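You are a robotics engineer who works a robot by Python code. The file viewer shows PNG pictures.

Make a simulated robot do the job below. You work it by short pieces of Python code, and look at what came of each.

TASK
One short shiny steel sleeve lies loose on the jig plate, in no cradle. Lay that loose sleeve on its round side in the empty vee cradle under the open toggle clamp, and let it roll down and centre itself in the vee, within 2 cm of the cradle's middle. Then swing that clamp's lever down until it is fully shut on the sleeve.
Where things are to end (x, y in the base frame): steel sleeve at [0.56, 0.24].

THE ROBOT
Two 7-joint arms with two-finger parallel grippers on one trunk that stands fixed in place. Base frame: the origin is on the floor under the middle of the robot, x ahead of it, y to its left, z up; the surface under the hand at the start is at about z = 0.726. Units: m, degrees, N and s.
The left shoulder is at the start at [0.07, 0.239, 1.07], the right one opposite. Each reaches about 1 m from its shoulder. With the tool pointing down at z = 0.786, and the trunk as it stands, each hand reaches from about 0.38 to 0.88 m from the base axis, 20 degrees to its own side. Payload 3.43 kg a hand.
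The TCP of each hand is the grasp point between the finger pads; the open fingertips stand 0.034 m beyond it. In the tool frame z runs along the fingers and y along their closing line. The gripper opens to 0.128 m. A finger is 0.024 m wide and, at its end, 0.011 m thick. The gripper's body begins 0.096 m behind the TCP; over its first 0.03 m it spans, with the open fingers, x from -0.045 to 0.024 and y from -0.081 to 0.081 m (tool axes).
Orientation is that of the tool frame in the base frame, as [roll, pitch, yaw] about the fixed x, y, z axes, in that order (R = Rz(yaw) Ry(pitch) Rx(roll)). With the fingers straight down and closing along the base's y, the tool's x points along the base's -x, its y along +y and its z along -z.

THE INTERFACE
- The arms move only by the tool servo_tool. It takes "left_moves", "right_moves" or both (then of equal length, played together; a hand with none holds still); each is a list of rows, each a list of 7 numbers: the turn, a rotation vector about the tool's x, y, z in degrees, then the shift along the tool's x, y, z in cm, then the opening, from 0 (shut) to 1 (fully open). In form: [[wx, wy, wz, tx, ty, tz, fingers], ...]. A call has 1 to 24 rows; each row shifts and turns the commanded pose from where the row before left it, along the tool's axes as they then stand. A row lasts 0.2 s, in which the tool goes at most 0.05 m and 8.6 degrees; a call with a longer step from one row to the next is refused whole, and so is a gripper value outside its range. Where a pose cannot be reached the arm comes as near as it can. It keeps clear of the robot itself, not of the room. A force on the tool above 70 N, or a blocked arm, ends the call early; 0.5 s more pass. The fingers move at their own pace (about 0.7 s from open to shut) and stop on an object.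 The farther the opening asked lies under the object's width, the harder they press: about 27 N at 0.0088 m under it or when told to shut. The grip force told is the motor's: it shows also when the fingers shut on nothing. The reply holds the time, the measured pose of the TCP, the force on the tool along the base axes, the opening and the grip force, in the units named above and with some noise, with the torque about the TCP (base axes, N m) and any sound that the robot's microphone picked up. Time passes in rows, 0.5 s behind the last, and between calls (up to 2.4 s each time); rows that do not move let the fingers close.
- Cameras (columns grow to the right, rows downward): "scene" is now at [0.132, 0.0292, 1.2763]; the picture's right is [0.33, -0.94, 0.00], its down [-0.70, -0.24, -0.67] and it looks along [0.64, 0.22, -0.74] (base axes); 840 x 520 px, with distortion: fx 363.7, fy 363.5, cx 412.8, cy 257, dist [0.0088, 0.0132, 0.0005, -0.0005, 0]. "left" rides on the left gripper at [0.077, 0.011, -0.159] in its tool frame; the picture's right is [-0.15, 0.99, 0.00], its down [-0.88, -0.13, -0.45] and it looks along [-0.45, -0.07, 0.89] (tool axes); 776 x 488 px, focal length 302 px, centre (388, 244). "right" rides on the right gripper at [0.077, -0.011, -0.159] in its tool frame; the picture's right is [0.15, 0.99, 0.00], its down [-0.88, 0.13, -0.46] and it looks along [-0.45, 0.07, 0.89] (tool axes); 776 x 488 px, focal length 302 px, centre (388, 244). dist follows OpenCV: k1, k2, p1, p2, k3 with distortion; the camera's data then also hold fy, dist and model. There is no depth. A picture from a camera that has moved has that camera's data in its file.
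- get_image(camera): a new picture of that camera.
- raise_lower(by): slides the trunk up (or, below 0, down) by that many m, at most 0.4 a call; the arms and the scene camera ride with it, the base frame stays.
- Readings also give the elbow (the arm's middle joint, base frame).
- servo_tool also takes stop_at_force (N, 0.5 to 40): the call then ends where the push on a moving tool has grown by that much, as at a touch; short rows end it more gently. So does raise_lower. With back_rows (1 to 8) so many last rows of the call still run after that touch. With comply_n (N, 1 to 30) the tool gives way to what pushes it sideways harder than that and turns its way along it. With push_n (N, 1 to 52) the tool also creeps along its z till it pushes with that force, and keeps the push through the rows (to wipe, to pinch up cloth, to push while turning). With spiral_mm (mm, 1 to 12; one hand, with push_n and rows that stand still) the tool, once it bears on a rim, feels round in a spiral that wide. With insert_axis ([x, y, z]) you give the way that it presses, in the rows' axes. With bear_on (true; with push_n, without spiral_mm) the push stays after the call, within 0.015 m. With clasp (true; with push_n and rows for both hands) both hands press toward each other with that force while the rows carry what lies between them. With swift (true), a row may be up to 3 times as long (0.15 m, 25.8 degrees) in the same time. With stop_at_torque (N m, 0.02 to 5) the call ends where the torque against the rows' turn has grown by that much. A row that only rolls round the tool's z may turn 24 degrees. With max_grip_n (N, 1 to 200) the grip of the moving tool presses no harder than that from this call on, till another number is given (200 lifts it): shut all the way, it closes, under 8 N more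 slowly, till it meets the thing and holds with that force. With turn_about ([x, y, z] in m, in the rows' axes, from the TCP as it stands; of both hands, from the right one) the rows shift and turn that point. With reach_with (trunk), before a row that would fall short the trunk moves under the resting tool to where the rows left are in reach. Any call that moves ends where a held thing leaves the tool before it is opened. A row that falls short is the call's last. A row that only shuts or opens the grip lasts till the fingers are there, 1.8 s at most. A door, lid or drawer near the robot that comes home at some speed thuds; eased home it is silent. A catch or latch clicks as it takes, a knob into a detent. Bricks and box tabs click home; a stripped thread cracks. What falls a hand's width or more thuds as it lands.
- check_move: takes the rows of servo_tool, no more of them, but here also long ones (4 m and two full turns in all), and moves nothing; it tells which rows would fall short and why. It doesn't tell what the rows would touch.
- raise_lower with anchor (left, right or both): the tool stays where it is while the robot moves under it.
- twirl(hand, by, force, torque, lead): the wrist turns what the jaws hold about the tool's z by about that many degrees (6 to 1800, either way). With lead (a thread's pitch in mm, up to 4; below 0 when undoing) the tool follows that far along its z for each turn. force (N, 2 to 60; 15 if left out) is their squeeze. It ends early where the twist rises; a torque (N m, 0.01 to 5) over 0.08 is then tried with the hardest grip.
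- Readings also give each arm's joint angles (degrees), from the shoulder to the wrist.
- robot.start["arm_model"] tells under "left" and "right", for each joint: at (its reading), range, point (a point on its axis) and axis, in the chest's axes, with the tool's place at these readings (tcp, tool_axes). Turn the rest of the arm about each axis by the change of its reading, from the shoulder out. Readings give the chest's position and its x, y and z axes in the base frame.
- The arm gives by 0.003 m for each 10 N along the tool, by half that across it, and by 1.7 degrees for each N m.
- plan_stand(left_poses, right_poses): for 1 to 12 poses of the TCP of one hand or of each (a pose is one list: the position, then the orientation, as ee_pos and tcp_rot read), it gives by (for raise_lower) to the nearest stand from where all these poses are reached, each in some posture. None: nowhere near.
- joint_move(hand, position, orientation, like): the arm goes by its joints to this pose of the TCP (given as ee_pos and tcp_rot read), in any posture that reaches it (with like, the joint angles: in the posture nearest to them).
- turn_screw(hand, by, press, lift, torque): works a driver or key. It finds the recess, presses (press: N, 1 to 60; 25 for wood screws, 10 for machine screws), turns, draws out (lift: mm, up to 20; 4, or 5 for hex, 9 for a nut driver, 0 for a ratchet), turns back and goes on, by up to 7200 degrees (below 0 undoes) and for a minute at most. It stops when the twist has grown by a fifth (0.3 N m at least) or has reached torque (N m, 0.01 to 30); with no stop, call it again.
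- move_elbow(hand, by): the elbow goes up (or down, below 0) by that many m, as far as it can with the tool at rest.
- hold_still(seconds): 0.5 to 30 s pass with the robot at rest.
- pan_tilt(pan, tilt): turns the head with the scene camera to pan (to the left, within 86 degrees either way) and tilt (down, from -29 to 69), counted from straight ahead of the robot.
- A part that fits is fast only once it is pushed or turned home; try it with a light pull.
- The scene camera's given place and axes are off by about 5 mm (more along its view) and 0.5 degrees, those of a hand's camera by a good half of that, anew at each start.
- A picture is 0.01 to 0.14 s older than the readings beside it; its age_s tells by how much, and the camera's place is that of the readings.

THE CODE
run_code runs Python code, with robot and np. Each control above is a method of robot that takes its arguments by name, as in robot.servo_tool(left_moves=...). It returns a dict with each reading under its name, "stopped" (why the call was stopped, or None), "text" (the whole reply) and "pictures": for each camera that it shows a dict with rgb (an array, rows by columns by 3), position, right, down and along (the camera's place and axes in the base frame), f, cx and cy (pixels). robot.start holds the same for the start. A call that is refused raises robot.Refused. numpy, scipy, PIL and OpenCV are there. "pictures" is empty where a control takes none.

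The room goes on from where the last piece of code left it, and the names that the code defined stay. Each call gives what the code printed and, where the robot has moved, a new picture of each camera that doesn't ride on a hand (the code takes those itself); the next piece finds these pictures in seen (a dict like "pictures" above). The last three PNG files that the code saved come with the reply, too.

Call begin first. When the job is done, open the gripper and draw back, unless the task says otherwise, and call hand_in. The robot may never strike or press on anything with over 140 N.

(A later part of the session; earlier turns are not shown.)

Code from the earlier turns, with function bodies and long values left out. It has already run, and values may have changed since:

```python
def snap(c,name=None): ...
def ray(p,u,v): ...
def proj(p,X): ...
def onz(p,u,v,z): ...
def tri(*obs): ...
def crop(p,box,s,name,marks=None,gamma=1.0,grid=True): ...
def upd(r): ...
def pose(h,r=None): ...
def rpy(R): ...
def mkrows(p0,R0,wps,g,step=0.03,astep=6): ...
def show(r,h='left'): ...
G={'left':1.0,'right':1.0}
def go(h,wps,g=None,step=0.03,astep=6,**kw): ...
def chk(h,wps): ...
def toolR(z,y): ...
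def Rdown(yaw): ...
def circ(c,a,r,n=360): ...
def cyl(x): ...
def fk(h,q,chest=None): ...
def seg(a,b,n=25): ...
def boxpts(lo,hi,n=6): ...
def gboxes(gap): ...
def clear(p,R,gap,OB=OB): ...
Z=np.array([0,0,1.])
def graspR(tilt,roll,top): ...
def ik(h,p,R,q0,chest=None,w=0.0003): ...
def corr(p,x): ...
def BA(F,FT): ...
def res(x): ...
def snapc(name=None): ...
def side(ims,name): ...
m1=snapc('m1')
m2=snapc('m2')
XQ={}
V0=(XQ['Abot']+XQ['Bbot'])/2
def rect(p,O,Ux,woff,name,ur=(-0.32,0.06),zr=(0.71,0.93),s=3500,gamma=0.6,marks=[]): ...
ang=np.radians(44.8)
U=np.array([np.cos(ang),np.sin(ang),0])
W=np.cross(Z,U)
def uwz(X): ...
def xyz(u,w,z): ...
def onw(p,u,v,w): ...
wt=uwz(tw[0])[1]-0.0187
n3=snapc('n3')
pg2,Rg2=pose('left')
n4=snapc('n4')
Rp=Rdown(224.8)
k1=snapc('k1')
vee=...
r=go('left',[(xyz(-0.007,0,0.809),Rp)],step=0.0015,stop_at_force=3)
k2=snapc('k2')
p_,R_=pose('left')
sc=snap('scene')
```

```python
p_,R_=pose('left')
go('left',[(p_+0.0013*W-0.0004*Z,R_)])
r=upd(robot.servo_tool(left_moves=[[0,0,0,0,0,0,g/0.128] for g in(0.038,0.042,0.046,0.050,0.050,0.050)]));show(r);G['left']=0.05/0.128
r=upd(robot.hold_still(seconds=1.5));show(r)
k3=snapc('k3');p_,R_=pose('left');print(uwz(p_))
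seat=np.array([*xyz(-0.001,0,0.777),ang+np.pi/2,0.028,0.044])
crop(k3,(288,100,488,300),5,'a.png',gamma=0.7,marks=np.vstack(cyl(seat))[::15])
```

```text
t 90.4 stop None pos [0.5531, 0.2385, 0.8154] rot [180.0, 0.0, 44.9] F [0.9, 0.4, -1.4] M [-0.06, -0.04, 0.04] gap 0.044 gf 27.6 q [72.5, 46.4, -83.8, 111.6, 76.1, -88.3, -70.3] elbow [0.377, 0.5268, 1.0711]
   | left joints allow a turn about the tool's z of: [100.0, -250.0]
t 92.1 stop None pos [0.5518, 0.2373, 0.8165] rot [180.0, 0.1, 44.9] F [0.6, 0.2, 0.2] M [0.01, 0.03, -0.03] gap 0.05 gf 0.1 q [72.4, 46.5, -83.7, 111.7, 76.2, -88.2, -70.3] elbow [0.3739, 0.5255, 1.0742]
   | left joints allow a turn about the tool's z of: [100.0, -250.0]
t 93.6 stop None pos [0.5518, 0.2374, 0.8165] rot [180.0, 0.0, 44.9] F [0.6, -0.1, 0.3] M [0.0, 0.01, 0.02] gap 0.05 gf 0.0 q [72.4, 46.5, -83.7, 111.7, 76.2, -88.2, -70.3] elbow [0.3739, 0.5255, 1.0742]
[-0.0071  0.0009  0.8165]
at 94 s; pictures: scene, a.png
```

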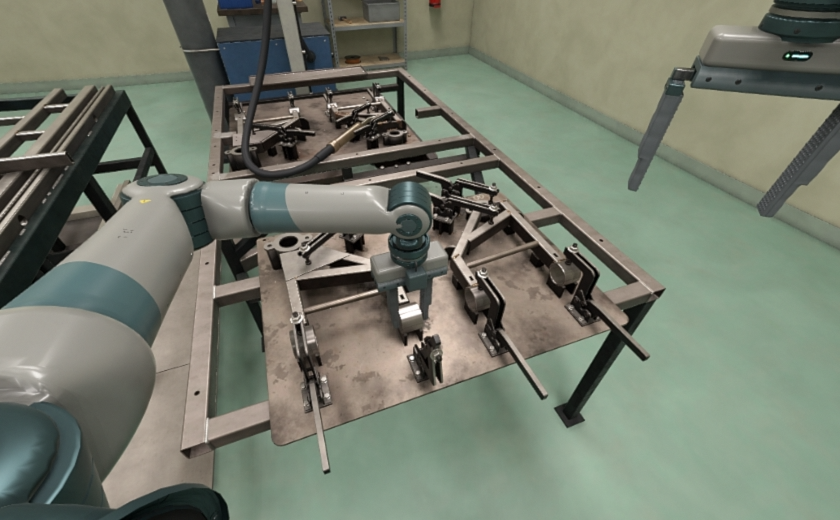

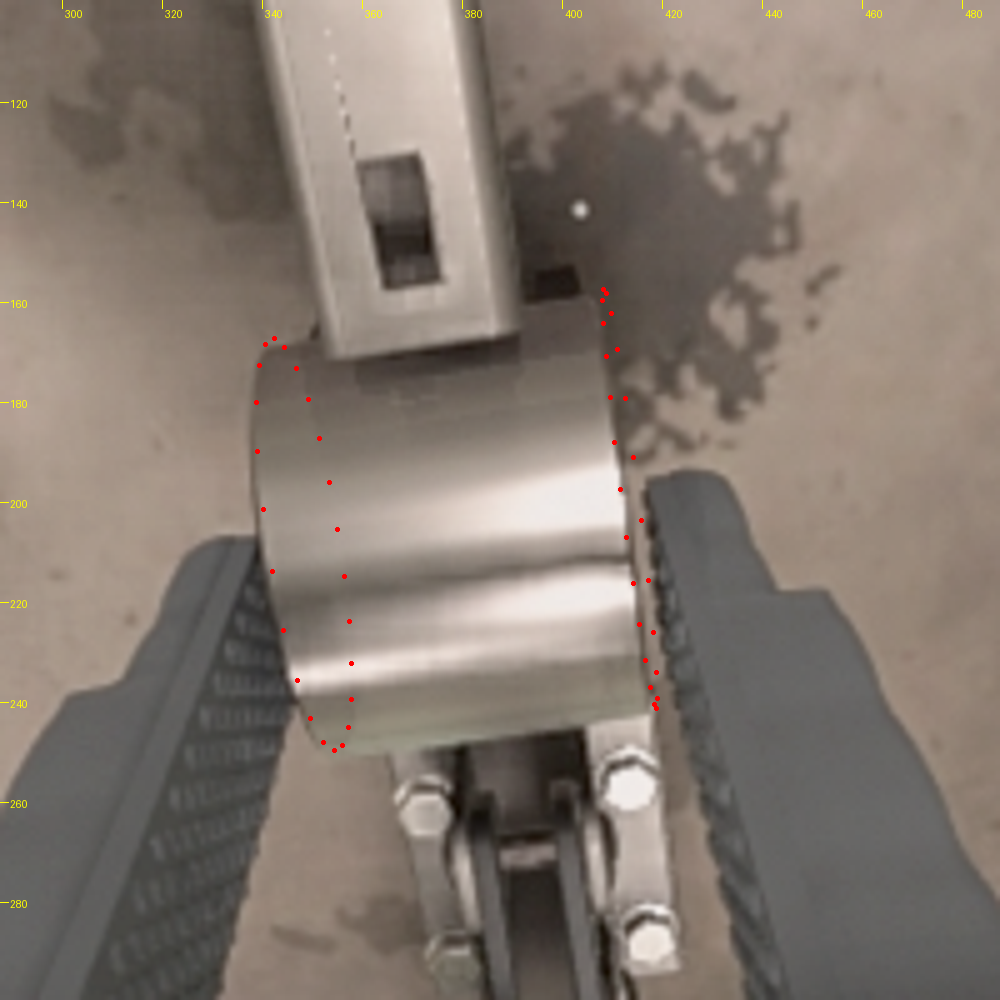

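```python
r=upd(robot.servo_tool(left_moves=[[0,0,0,0,0,0,0.08/0.128]]*2));G['left']=0.08/0.128
p_,R_=pose('left')
go('left',[(p_+[0,0,0.05],R_),(p_+[0,0,0.15],R_)],step=0.02)
pv=xyz(-0.03,0.13,0.92)
t=np.radians(12);Rv=toolR(-Z*np.cos(t)-W*np.sin(t),U)
go('left',[(pv+[0,0,0.045],Rv),(pv,Rv)],g=1.0)
m4=snapc('m4')
crop(m4,(280,150,500,330),6,'a.png',gamma=0.7,marks=np.vstack(cyl(seat))[::15])
rect(m4,V0,U,0.022,'b.png',ur=(-0.08,0.08),zr=(0.71,0.83),s=6000)
```

```text
t 96.5 stop None pos [0.5506, 0.237, 0.9656] rot [180.0, 0.1, 45.0] F [0.3, 0.6, 0.3] M [0.02, 0.04, 0.01] gap 0.08 gf 0.1 q [84.5, 46.6, -76.0, 114.1, 90.5, -100.5, -67.9] elbow [0.3844, 0.5308, 1.1417]
   | left joints allow a turn about the tool's z of: [100.0, -240.0]
t 101.1 stop None pos [0.4476, 0.3138, 0.9206] rot [180.0, 11.9, 134.5] F [0.3, 1.0, 0.4] M [0.02, 0.01, 0.03] gap 0.1278 gf 0.1 q [74.5, 71.4, -74.1, 136.5, 83.3, -83.0, 19.0] elbow [0.2323, 0.6346, 1.1311]
   | left joints allow a turn about the tool's z of: [190.0, -150.0]
at 101 s; pictures: scene, a.png, b.png
```

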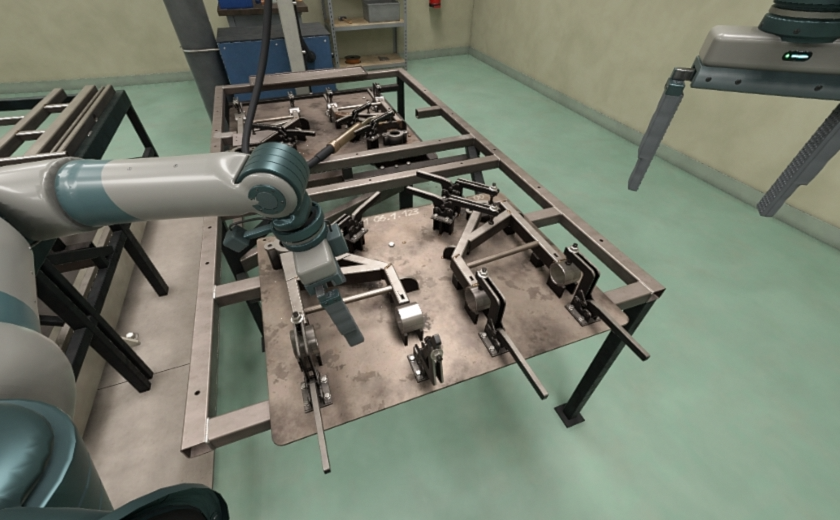

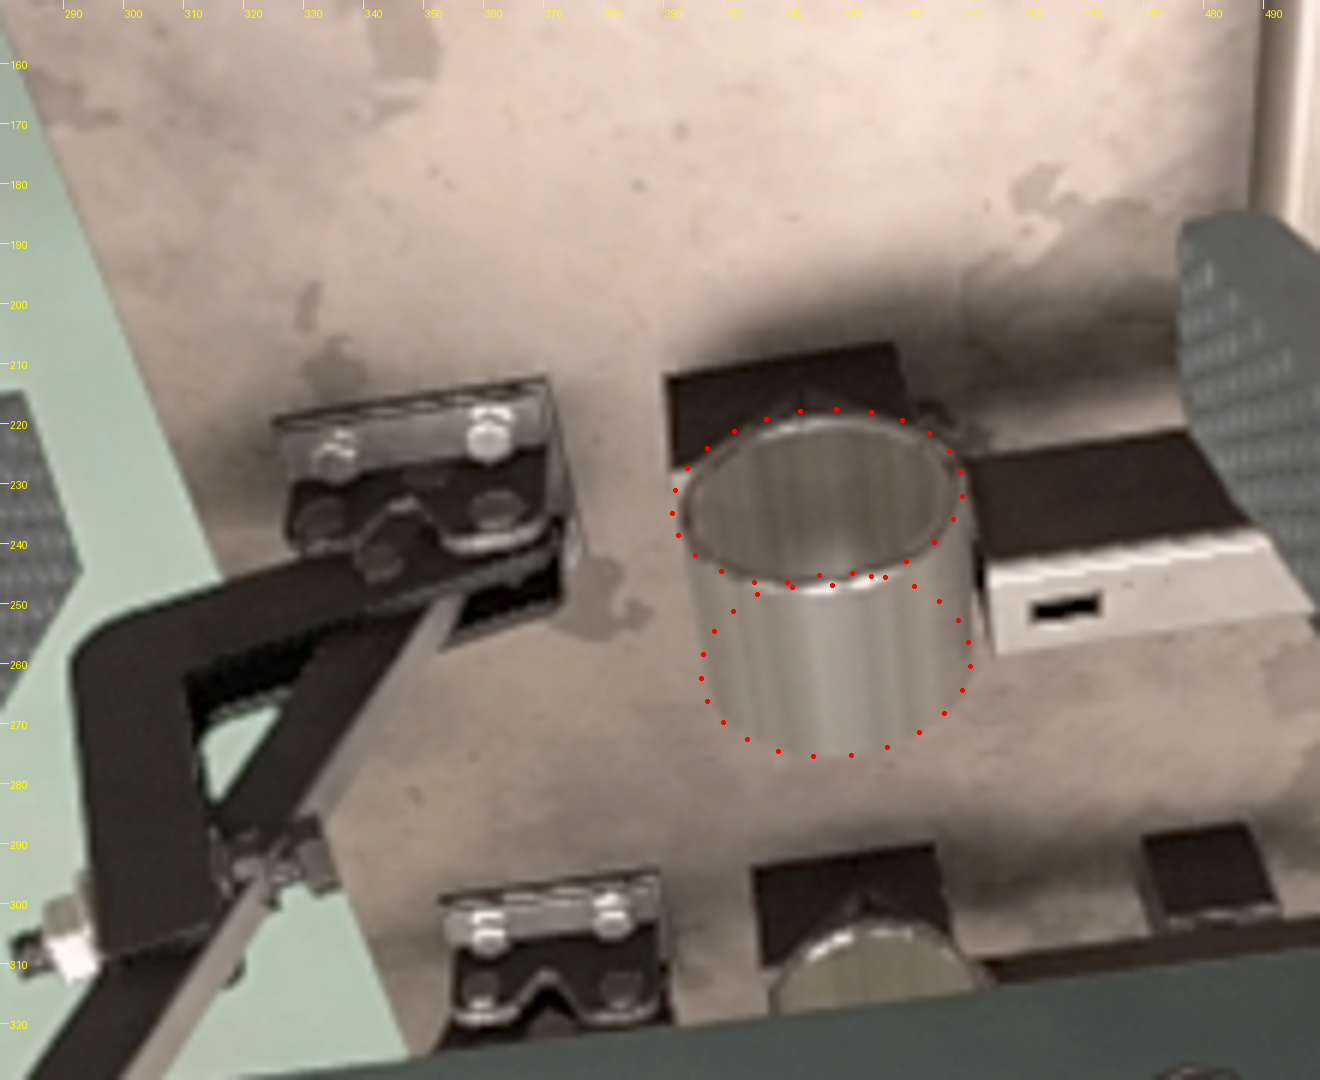

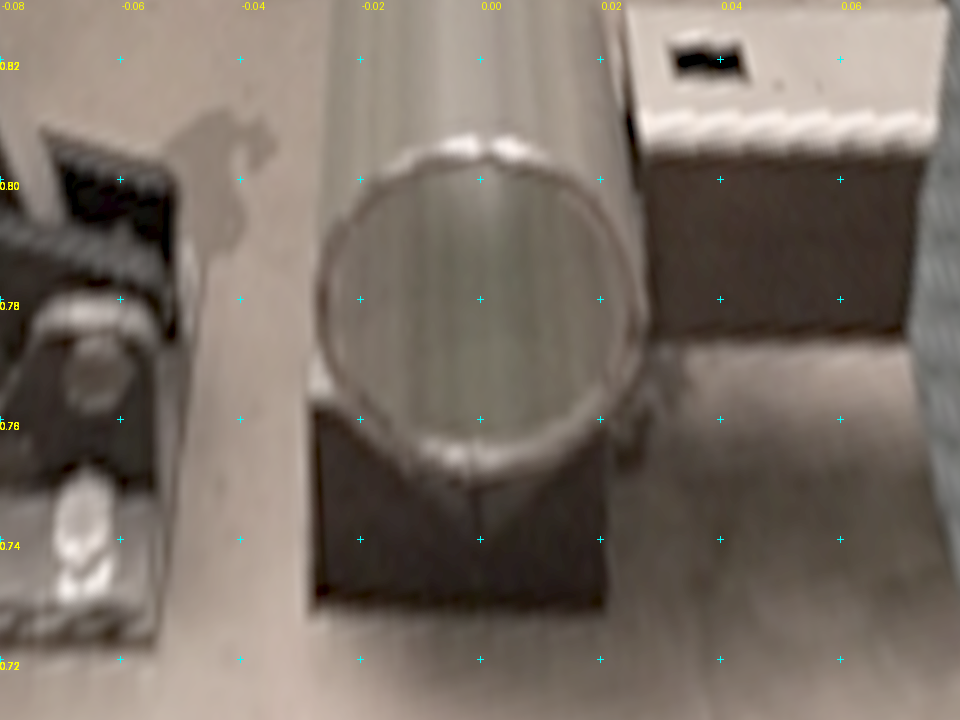

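```python
A_=np.array([-0.1035,0.7495]);D_=np.array([-0.0655,0.755])
def r2(v,deg):
    t=np.radians(deg);return np.array(v)@np.array([[np.cos(t),np.sin(t)],[-np.sin(t),np.cos(t)]])
Bo=onw(m2,381.7,200,0.011)[[0,2]];Co=onw(m2,374.5,213.5,0.012)[[0,2]];print(Bo-A_,Co-D_)
Bc=A_+[0.018,0.017];Cc_=D_+[0.001,0.027];Lk_=np.linalg.norm(Bc-Cc_)
from scipy.optimize import brentq
def barang(th):
    B=A_+r2(Bc-A_,th-64.5)
    return brentq(lambda b:np.linalg.norm(D_+r2(Cc_-D_,b)-B)-Lk_,-5,110)
b0=barang(0);print('bar open',b0)
barpts=np.array([[-0.151,0.850],[-0.148,0.858],[-0.138,0.860],[-0.133,0.857],[-0.116,0.853],[-0.098,0.846],[-0.156,0.775],[-0.145,0.81]])
P0=np.array([-0.1257,0.8764])
def edge(th,r=0): return A_+r2((P0-A_)*(1+r/0.129),th)
def tiltof(th): return np.interp(th,[0,25,55],[14,14,0])
for th in range(0,66,3):
    try:b=barang(th)
    except: b=0
    bp=D_+r2(barpts-D_,b-b0);e=edge(th)
    L=r2(bp-e,-tiltof(th))
    d=np.linalg.norm(np.maximum(np.maximum([0,0]-L,L-[0.022,0.13]),0),axis=1).min()
    print(th,round(b),e,round(d,4))
print('lever w',[uwz(onz(m1,u,v,z)) for u,v,z in[(395,260,0.79),(399.3,315,0.865)]],uwz(onz(m1,405.3,224,0.7366)),uwz(onz(m1,377.6,227.5,0.7366)))
def Rpush(th):
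    t=np.radians(tiltof(th));return toolR(-Z*np.cos(t)+U*np.sin(t),U)
def ppush(th,w=0,r=0):
    e=edge(th,r);R=Rpush(th);return xyz(e[0],w,e[1])-R.apply([0,-0.011,0.034])
chk('left',[(ppush(-8)+[0,0,0.07],Rpush(0))]+[(ppush(t),Rpush(t)) for t in(-5,10,25,40,55,68)])
```

```text
[ 0.0213 -0.0133] [-0.0261  0.0098]
bar open 71.48828116038494
0 71 [-0.1257  0.8764] 0.0205
3 69 [-0.1323  0.8751] 0.0116
6 65 [-0.1388  0.8734] 0.0076
9 62 [-0.1453  0.8714] 0.0048
12 58 [-0.1516  0.869 ] 0.008
15 54 [-0.1578  0.8663] 0.0184
18 49 [-0.1638  0.8633] 0.0347
21 44 [-0.1697  0.86  ] 0.0451
24 39 [-0.1754  0.8564] 0.0471
27 33 [-0.1809  0.8525] 0.0468
30 28 [-0.1862  0.8483] 0.0519
33 23 [-0.1912  0.8438] 0.0608
36 18 [-0.1961  0.8391] 0.0717
39 13 [-0.2006  0.8341] 0.0829
42 9 [-0.2049  0.829 ] 0.0936
45 6 [-0.2089  0.8235] 0.1029
48 4 [-0.2127  0.8179] 0.1105
51 2 [-0.2161  0.8121] 0.1165
54 1 [-0.2192  0.8061] 0.1209
57 0 [-0.222  0.8  ] 0.1246
60 0 [-0.2245  0.7937] 0.1276
63 0 [-0.2266  0.7873] 0.1297
lever w [array([-0.0896, -0.0007,  0.79  ]), array([-0.1103, -0.0001,  0.865 ])] [-0.068  -0.0188  0.7366] [-0.0676  0.018   0.7366]
every row is in reach
at 101 s; pictures: scene
```

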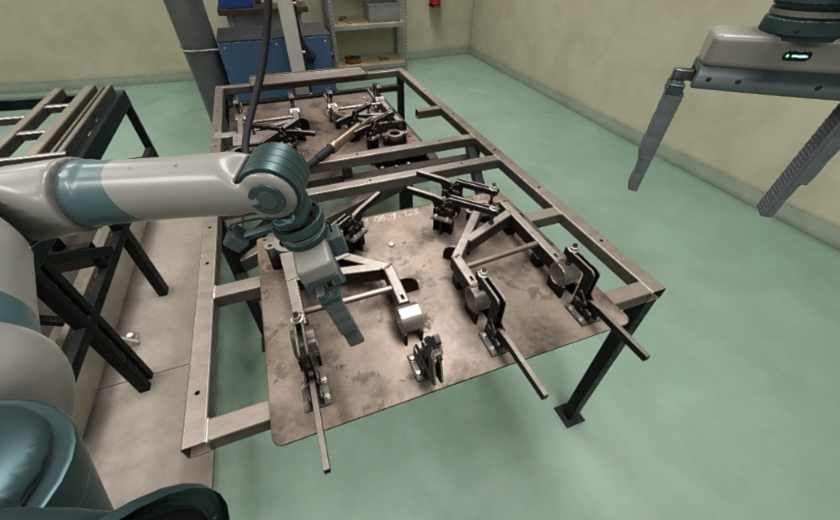

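```python
p_,R_=pose('left')
go('left',[(p_+[0,0,0.06],R_),(ppush(-5,0,0.002)+[0,0,0.06],Rpush(0))],g=0.0)
go('left',[(ppush(-5,0,0.002),Rpush(0))],step=0.008,stop_at_force=4)
def tipinfo():
    p_,R_=pose('left');e=uwz(p_+R_.apply([0,-0.011,0.034]));v=e[[0,2]]-A_
    print('edge',e,'r',round(np.linalg.norm(v),4),'th',round(np.degrees(np.arctan2(v[1],v[0])-np.arctan2(*(P0-A_)[::-1])),1))
tipinfo()
k4=snapc('k4')
crop(k4,(268,100,508,300),5,'a.png',gamma=0.6)
sc=snap('scene');crop(sc,(380,280,480,400),8,'b.png',gamma=0.7)
```

```text
t 103.5 stop None pos [0.4771, 0.1629, 0.9761] rot [165.9, 0.0, 135.2] F [0.2, -0.5, -0.9] M [-0.01, 0.0, 0.0] gap 0.0 gf 21.7 q [95.5, 35.2, -89.4, 131.7, 86.8, -100.9, 50.8] elbow [0.4382, 0.4605, 1.2028]
   | left joints allow a turn about the tool's z of: [220.0, -120.0]
t 107.0 stop None pos [0.4787, 0.1614, 0.9151] rot [166.1, 0.0, 134.6] F [0.3, 0.4, -0.1] M [-0.02, 0.0, -0.01] gap 0.0 gf 21.3 q [89.2, 35.0, -93.5, 131.6, 77.8, -98.4, 50.9] elbow [0.4393, 0.4578, 1.1602]
   | left joints allow a turn about the tool's z of: [220.0, -120.0]
edge [-0.1151 -0.0016  0.8795] r 0.1305 th -4.8
at 107 s; pictures: scene, a.png, b.png
```

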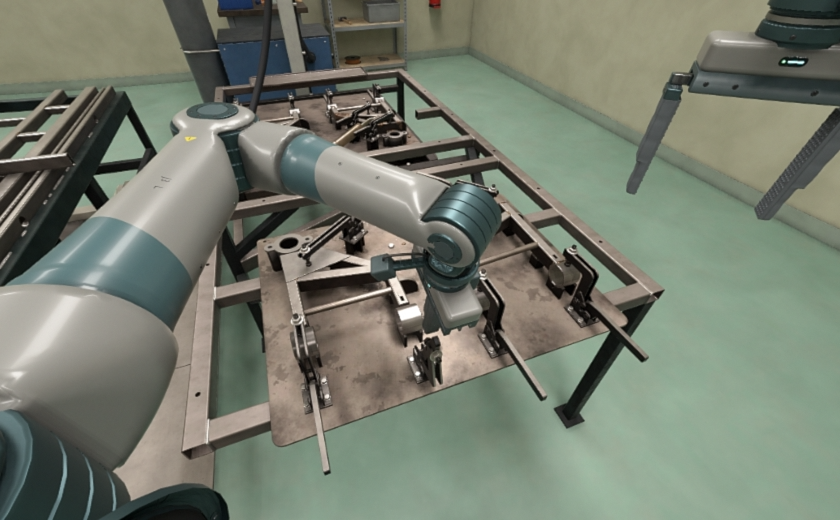

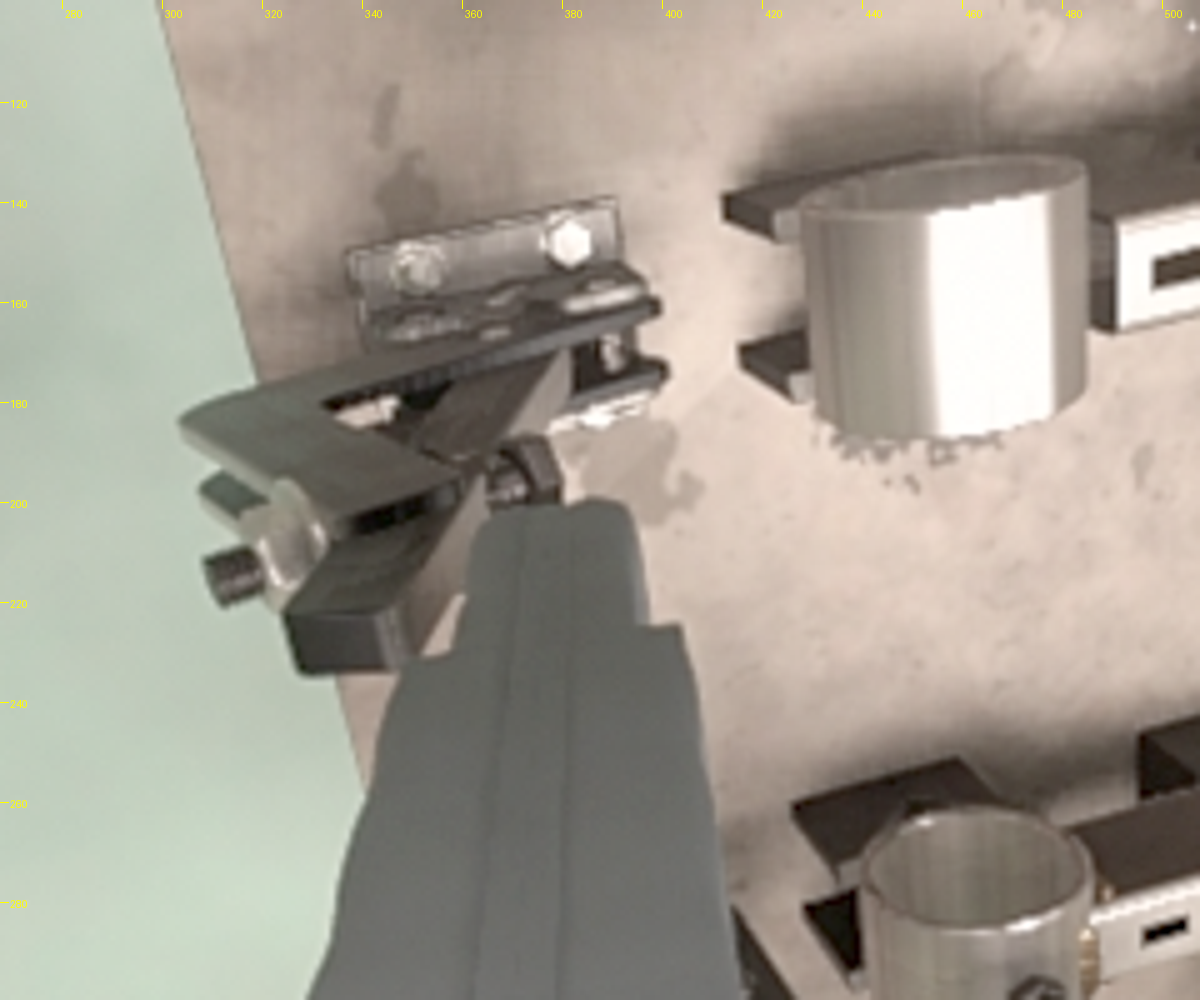

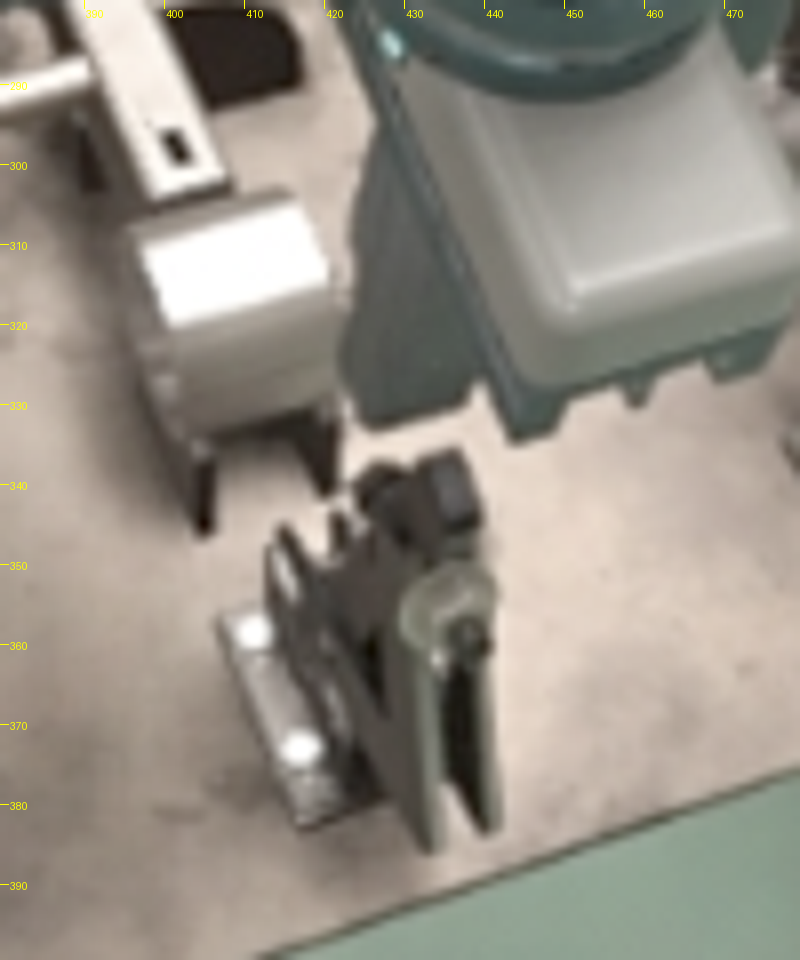

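```python
for o in([(m2,325,298),(k4,324.5,222.5)],[(m2,336,302),(k4,344,221)],[(m2,319.8,274.5),(k4,308,211.5)]):
    X_,e=tri(*o);print(uwz(X_),e)
r=go('left',[(ppush(t,0,0.001),Rpush(t)) for t in np.arange(-3,20.1,1.5)],step=0.01,stop_at_force=14)
tipinfo()
k5=snapc('k5')
crop(k5,(268,100,548,320),4.5,'a.png',gamma=0.6)
```

```text
[-0.1418  0.0025  0.8799] [0.0008, 0.0008]
[-0.1297  0.0034  0.8872] [0.0011, 0.0011]
[-0.1522  0.0013  0.8461] [0.0005, 0.0005]
t 110.7 stop None pos [0.4401, 0.1271, 0.8965] rot [166.0, 0.0, 134.6] F [0.8, 1.3, 5.7] M [0.0, -0.04, -0.01] gap 0.0 gf 21.5 q [86.8, 28.8, -94.5, 135.3, 76.7, -100.3, 61.0] elbow [0.4608, 0.4166, 1.1442]
   | left joints allow a turn about the tool's z of: [240.0, -110.0]
edge [-0.1666  0.0013  0.8608] r 0.128 th 19.6
at 111 s; pictures: scene, a.png
```

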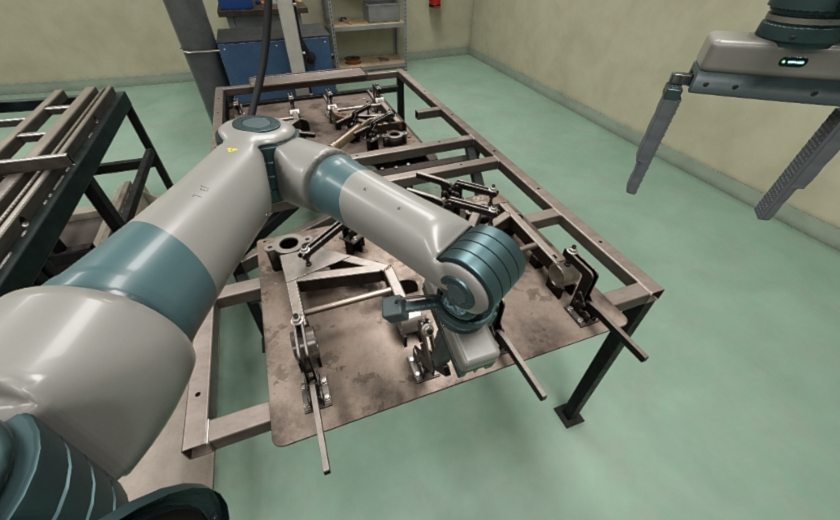

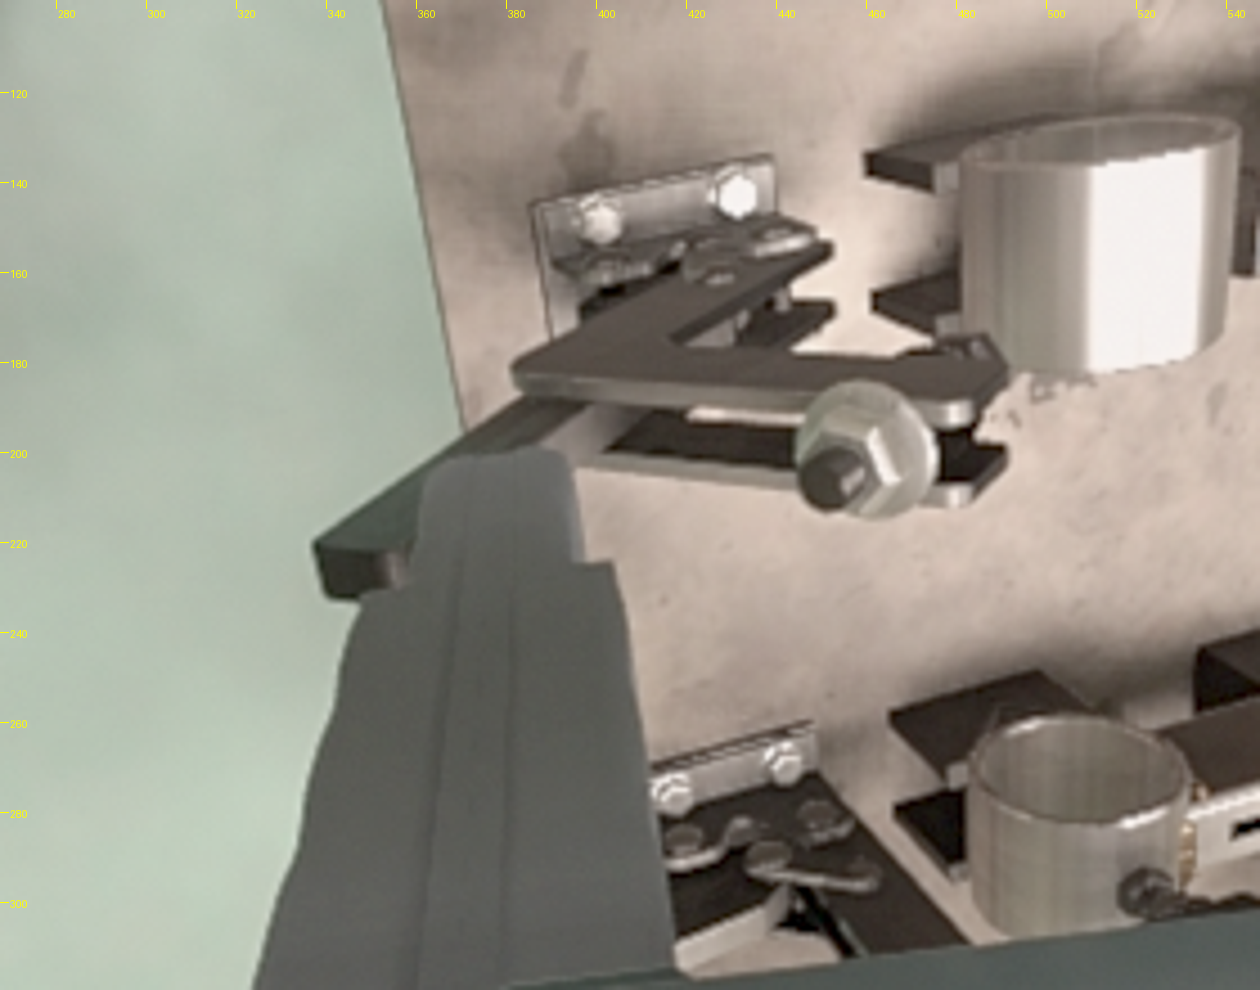

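```python
r=go('left',[(ppush(t,-0.0005,-0.002),Rpush(t)) for t in np.arange(22,48.1,2)],step=0.01,stop_at_force=14)
tipinfo()
k6=snapc('k6')
crop(k6,(288,80,628,320),4,'a.png',gamma=0.6)
```

```text
t 113.9 stop None pos [0.4134, 0.0968, 0.8527] rot [176.4, 0.1, 134.9] F [-2.4, 0.1, 2.4] M [-0.01, 0.04, -0.04] gap 0.0 gf 20.8 q [80.5, 29.3, -94.5, 133.6, 75.6, -92.3, 59.7] elbow [0.4555, 0.4199, 1.1025]
   | left joints allow a turn about the tool's z of: [240.0, -120.0]
edge [-0.2133 -0.0015  0.8181] r 0.1294 th 48.1
at 114 s; pictures: scene, a.png
```

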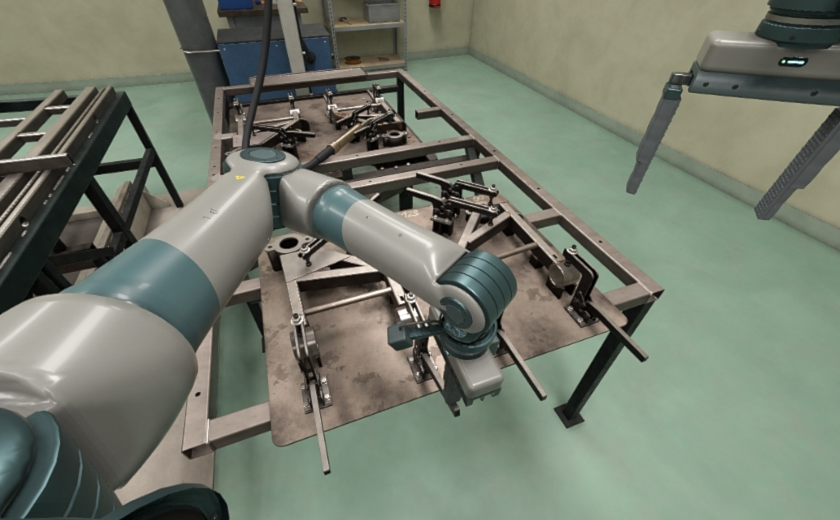

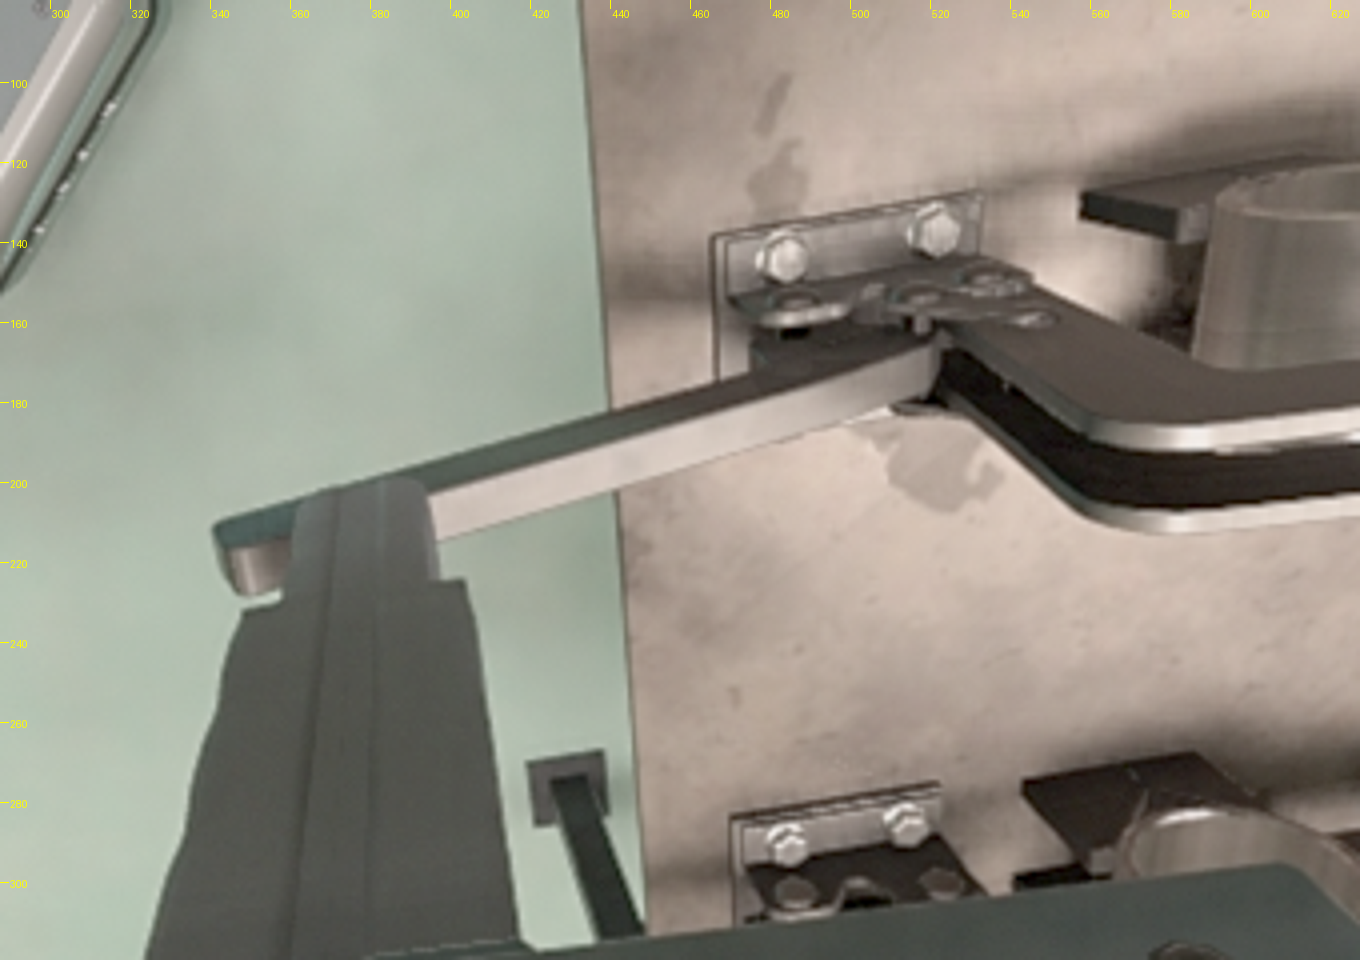

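```python
def push_to(t1,t0,f):
    r=go('left',[(ppush(t,-0.0005,-0.002),Rpush(t)) for t in np.arange(t0,t1+0.01,1.0)],step=0.01,stop_at_force=f);tipinfo();return r
for t0,t1 in((49,53),(54,57),(58,60),(61,63)):
    r=push_to(t1,t0,20)
    if r['stopped']:break
k7=snapc('k7')
crop(k7,(288,60,776,320),2.8,'a.png',gamma=0.6)
```

```text
t 115.4 stop None pos [0.4124, 0.0973, 0.8414] rot [179.3, -0.1, 134.9] F [0.8, -1.7, 3.0] M [-0.1, -0.01, 0.01] gap 0.0 gf 21.0 q [78.8, 30.6, -94.3, 132.6, 75.5, -89.9, 57.3] elbow [0.4467, 0.4291, 1.0914]
   | left joints allow a turn about the tool's z of: [230.0, -120.0]
edge [-0.2154 -0.0003  0.8073] r 0.1259 th 52.8
t 116.8 stop None pos [0.4101, 0.094, 0.8333] rot [-179.9, 0.3, 134.8] F [0.2, 0.1, 2.2] M [-0.01, 0.02, -0.02] gap 0.0 gf 21.5 q [77.7, 30.8, -94.6, 132.5, 74.4, -89.0, 57.1] elbow [0.4462, 0.4322, 1.0847]
   | left joints allow a turn about the tool's z of: [230.0, -120.0]
edge [-0.2198 -0.0012  0.7993] r 0.1265 th 56.9
t 117.8 stop None pos [0.4078, 0.0944, 0.8291] rot [179.8, -0.1, 134.9] F [2.3, 3.2, 11.0] M [0.06, -0.07, -0.03] gap 0.0 gf 20.9 q [77.3, 30.2, -95.0, 132.2, 74.0, -89.4, 57.5] elbow [0.4468, 0.4273, 1.083]
   | left joints allow a turn about the tool's z of: [240.0, -120.0]
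edge [-0.221   0.0009  0.7951] r 0.126 th 58.9
t 118.7 stop None pos [0.4077, 0.094, 0.8278] rot [179.2, -0.3, 135.0] F [4.6, 11.3, 25.8] M [0.28, -0.06, 0.0] gap 0.0 gf 20.9 q [77.1, 29.6, -95.2, 132.0, 73.6, -89.9, 58.0] elbow [0.4472, 0.4232, 1.08]
   | left joints allow a turn about the tool's z of: [240.0, -120.0]
edge [-0.221   0.0008  0.7937] r 0.1255 th 59.5
at 119 s; pictures: scene, a.png
```

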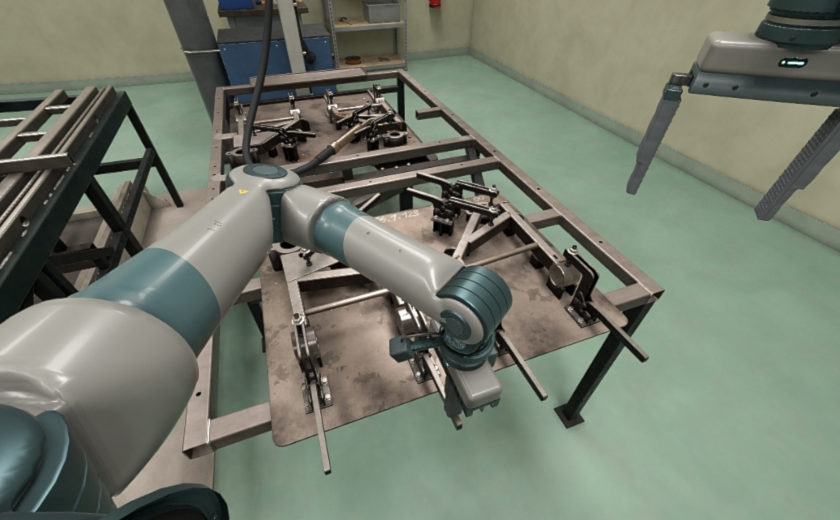

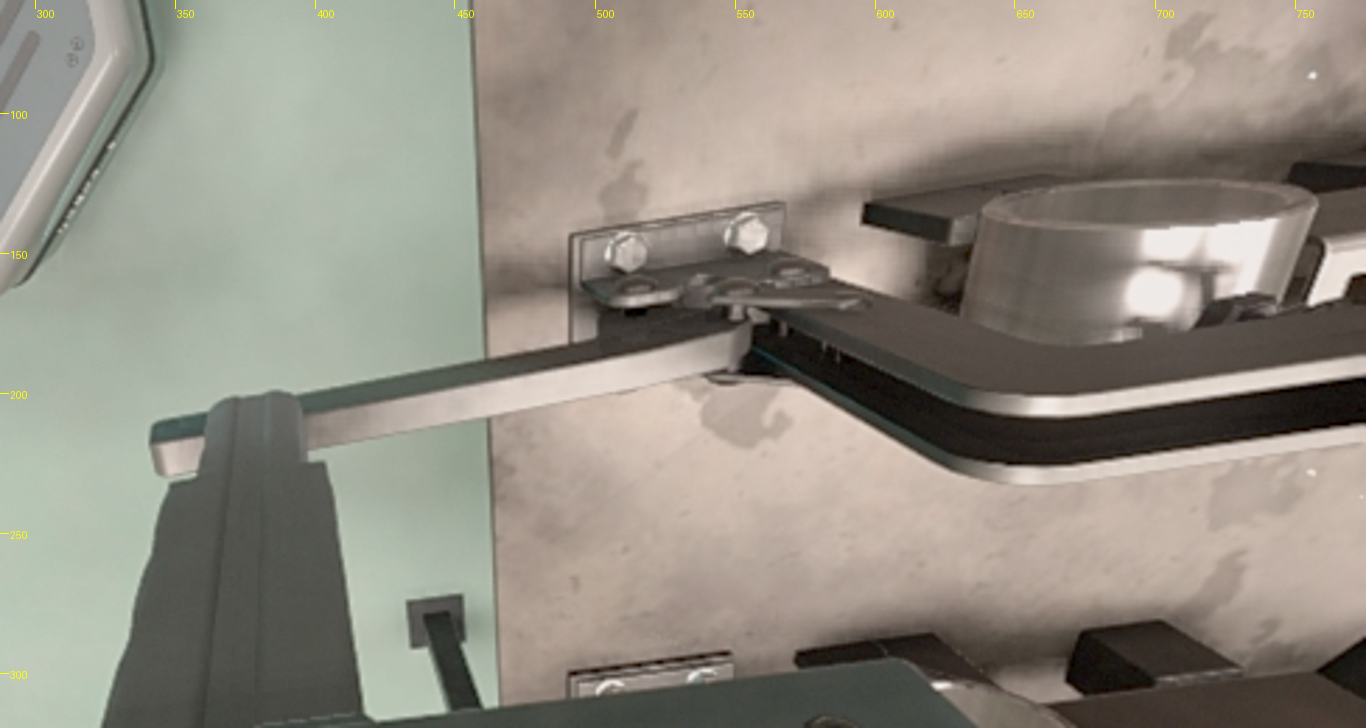

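```python
p_,R_=pose('left')
go('left',[(p_+[0,0,0.02],R_)],step=0.004)
go('left',[(p_+[0,0,0.10],R_)],step=0.02)
t=np.radians(15);Rv=toolR(-Z*np.cos(t)-W*np.sin(t),U)
pv=xyz(-0.11,0.06,0.93)
chk('left',[(pv,Rv)])
go('left',[(pv,Rv)],g=1.0)
m5=snapc('m5')
crop(m5,(200,120,600,340),3.4,'a.png',gamma=0.6)
rect(m5,V0,U,0.0045,'b.png',ur=(-0.27,0.05),zr=(0.72,0.87),s=4200)
rect(m5,V0,U,wt+0.0045,'c.png',ur=(-0.27,0.05),zr=(0.72,0.87),s=4200)
```

```text
t 120.3 stop None pos [0.4058, 0.0897, 0.8384] rot [179.9, -0.3, 134.9] F [1.0, 0.8, 0.4] M [0.01, 0.01, 0.0] gap 0.0 gf 21.2 q [78.0, 29.6, -94.2, 132.6, 75.4, -90.0, 58.4] elbow [0.451, 0.422, 1.0859]
   | left joints allow a turn about the tool's z of: [230.0, -120.0]
t 121.7 stop None pos [0.4073, 0.0941, 0.9263] rot [179.5, 0.1, 134.9] F [-1.1, 0.0, 0.8] M [0.02, -0.02, 0.01] gap 0.0 gf 21.2 q [86.5, 29.9, -86.9, 135.2, 88.3, -93.6, 60.0] elbow [0.4571, 0.4278, 1.146]
   | left joints allow a turn about the tool's z of: [230.0, -110.0]
every row is in reach
t 123.2 stop None pos [0.4385, 0.2059, 0.9316] rot [179.8, 14.8, 134.7] F [-0.1, 0.0, -0.6] M [0.02, 0.01, -0.03] gap 0.1279 gf 0.0 q [83.8, 56.7, -84.1, 142.4, 78.5, -82.0, 40.6] elbow [0.3307, 0.5765, 1.1468]
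   | left joints allow a turn about the tool's z of: [210.0, -130.0]
at 123 s; pictures: scene, a.png, b.png, c.png
```

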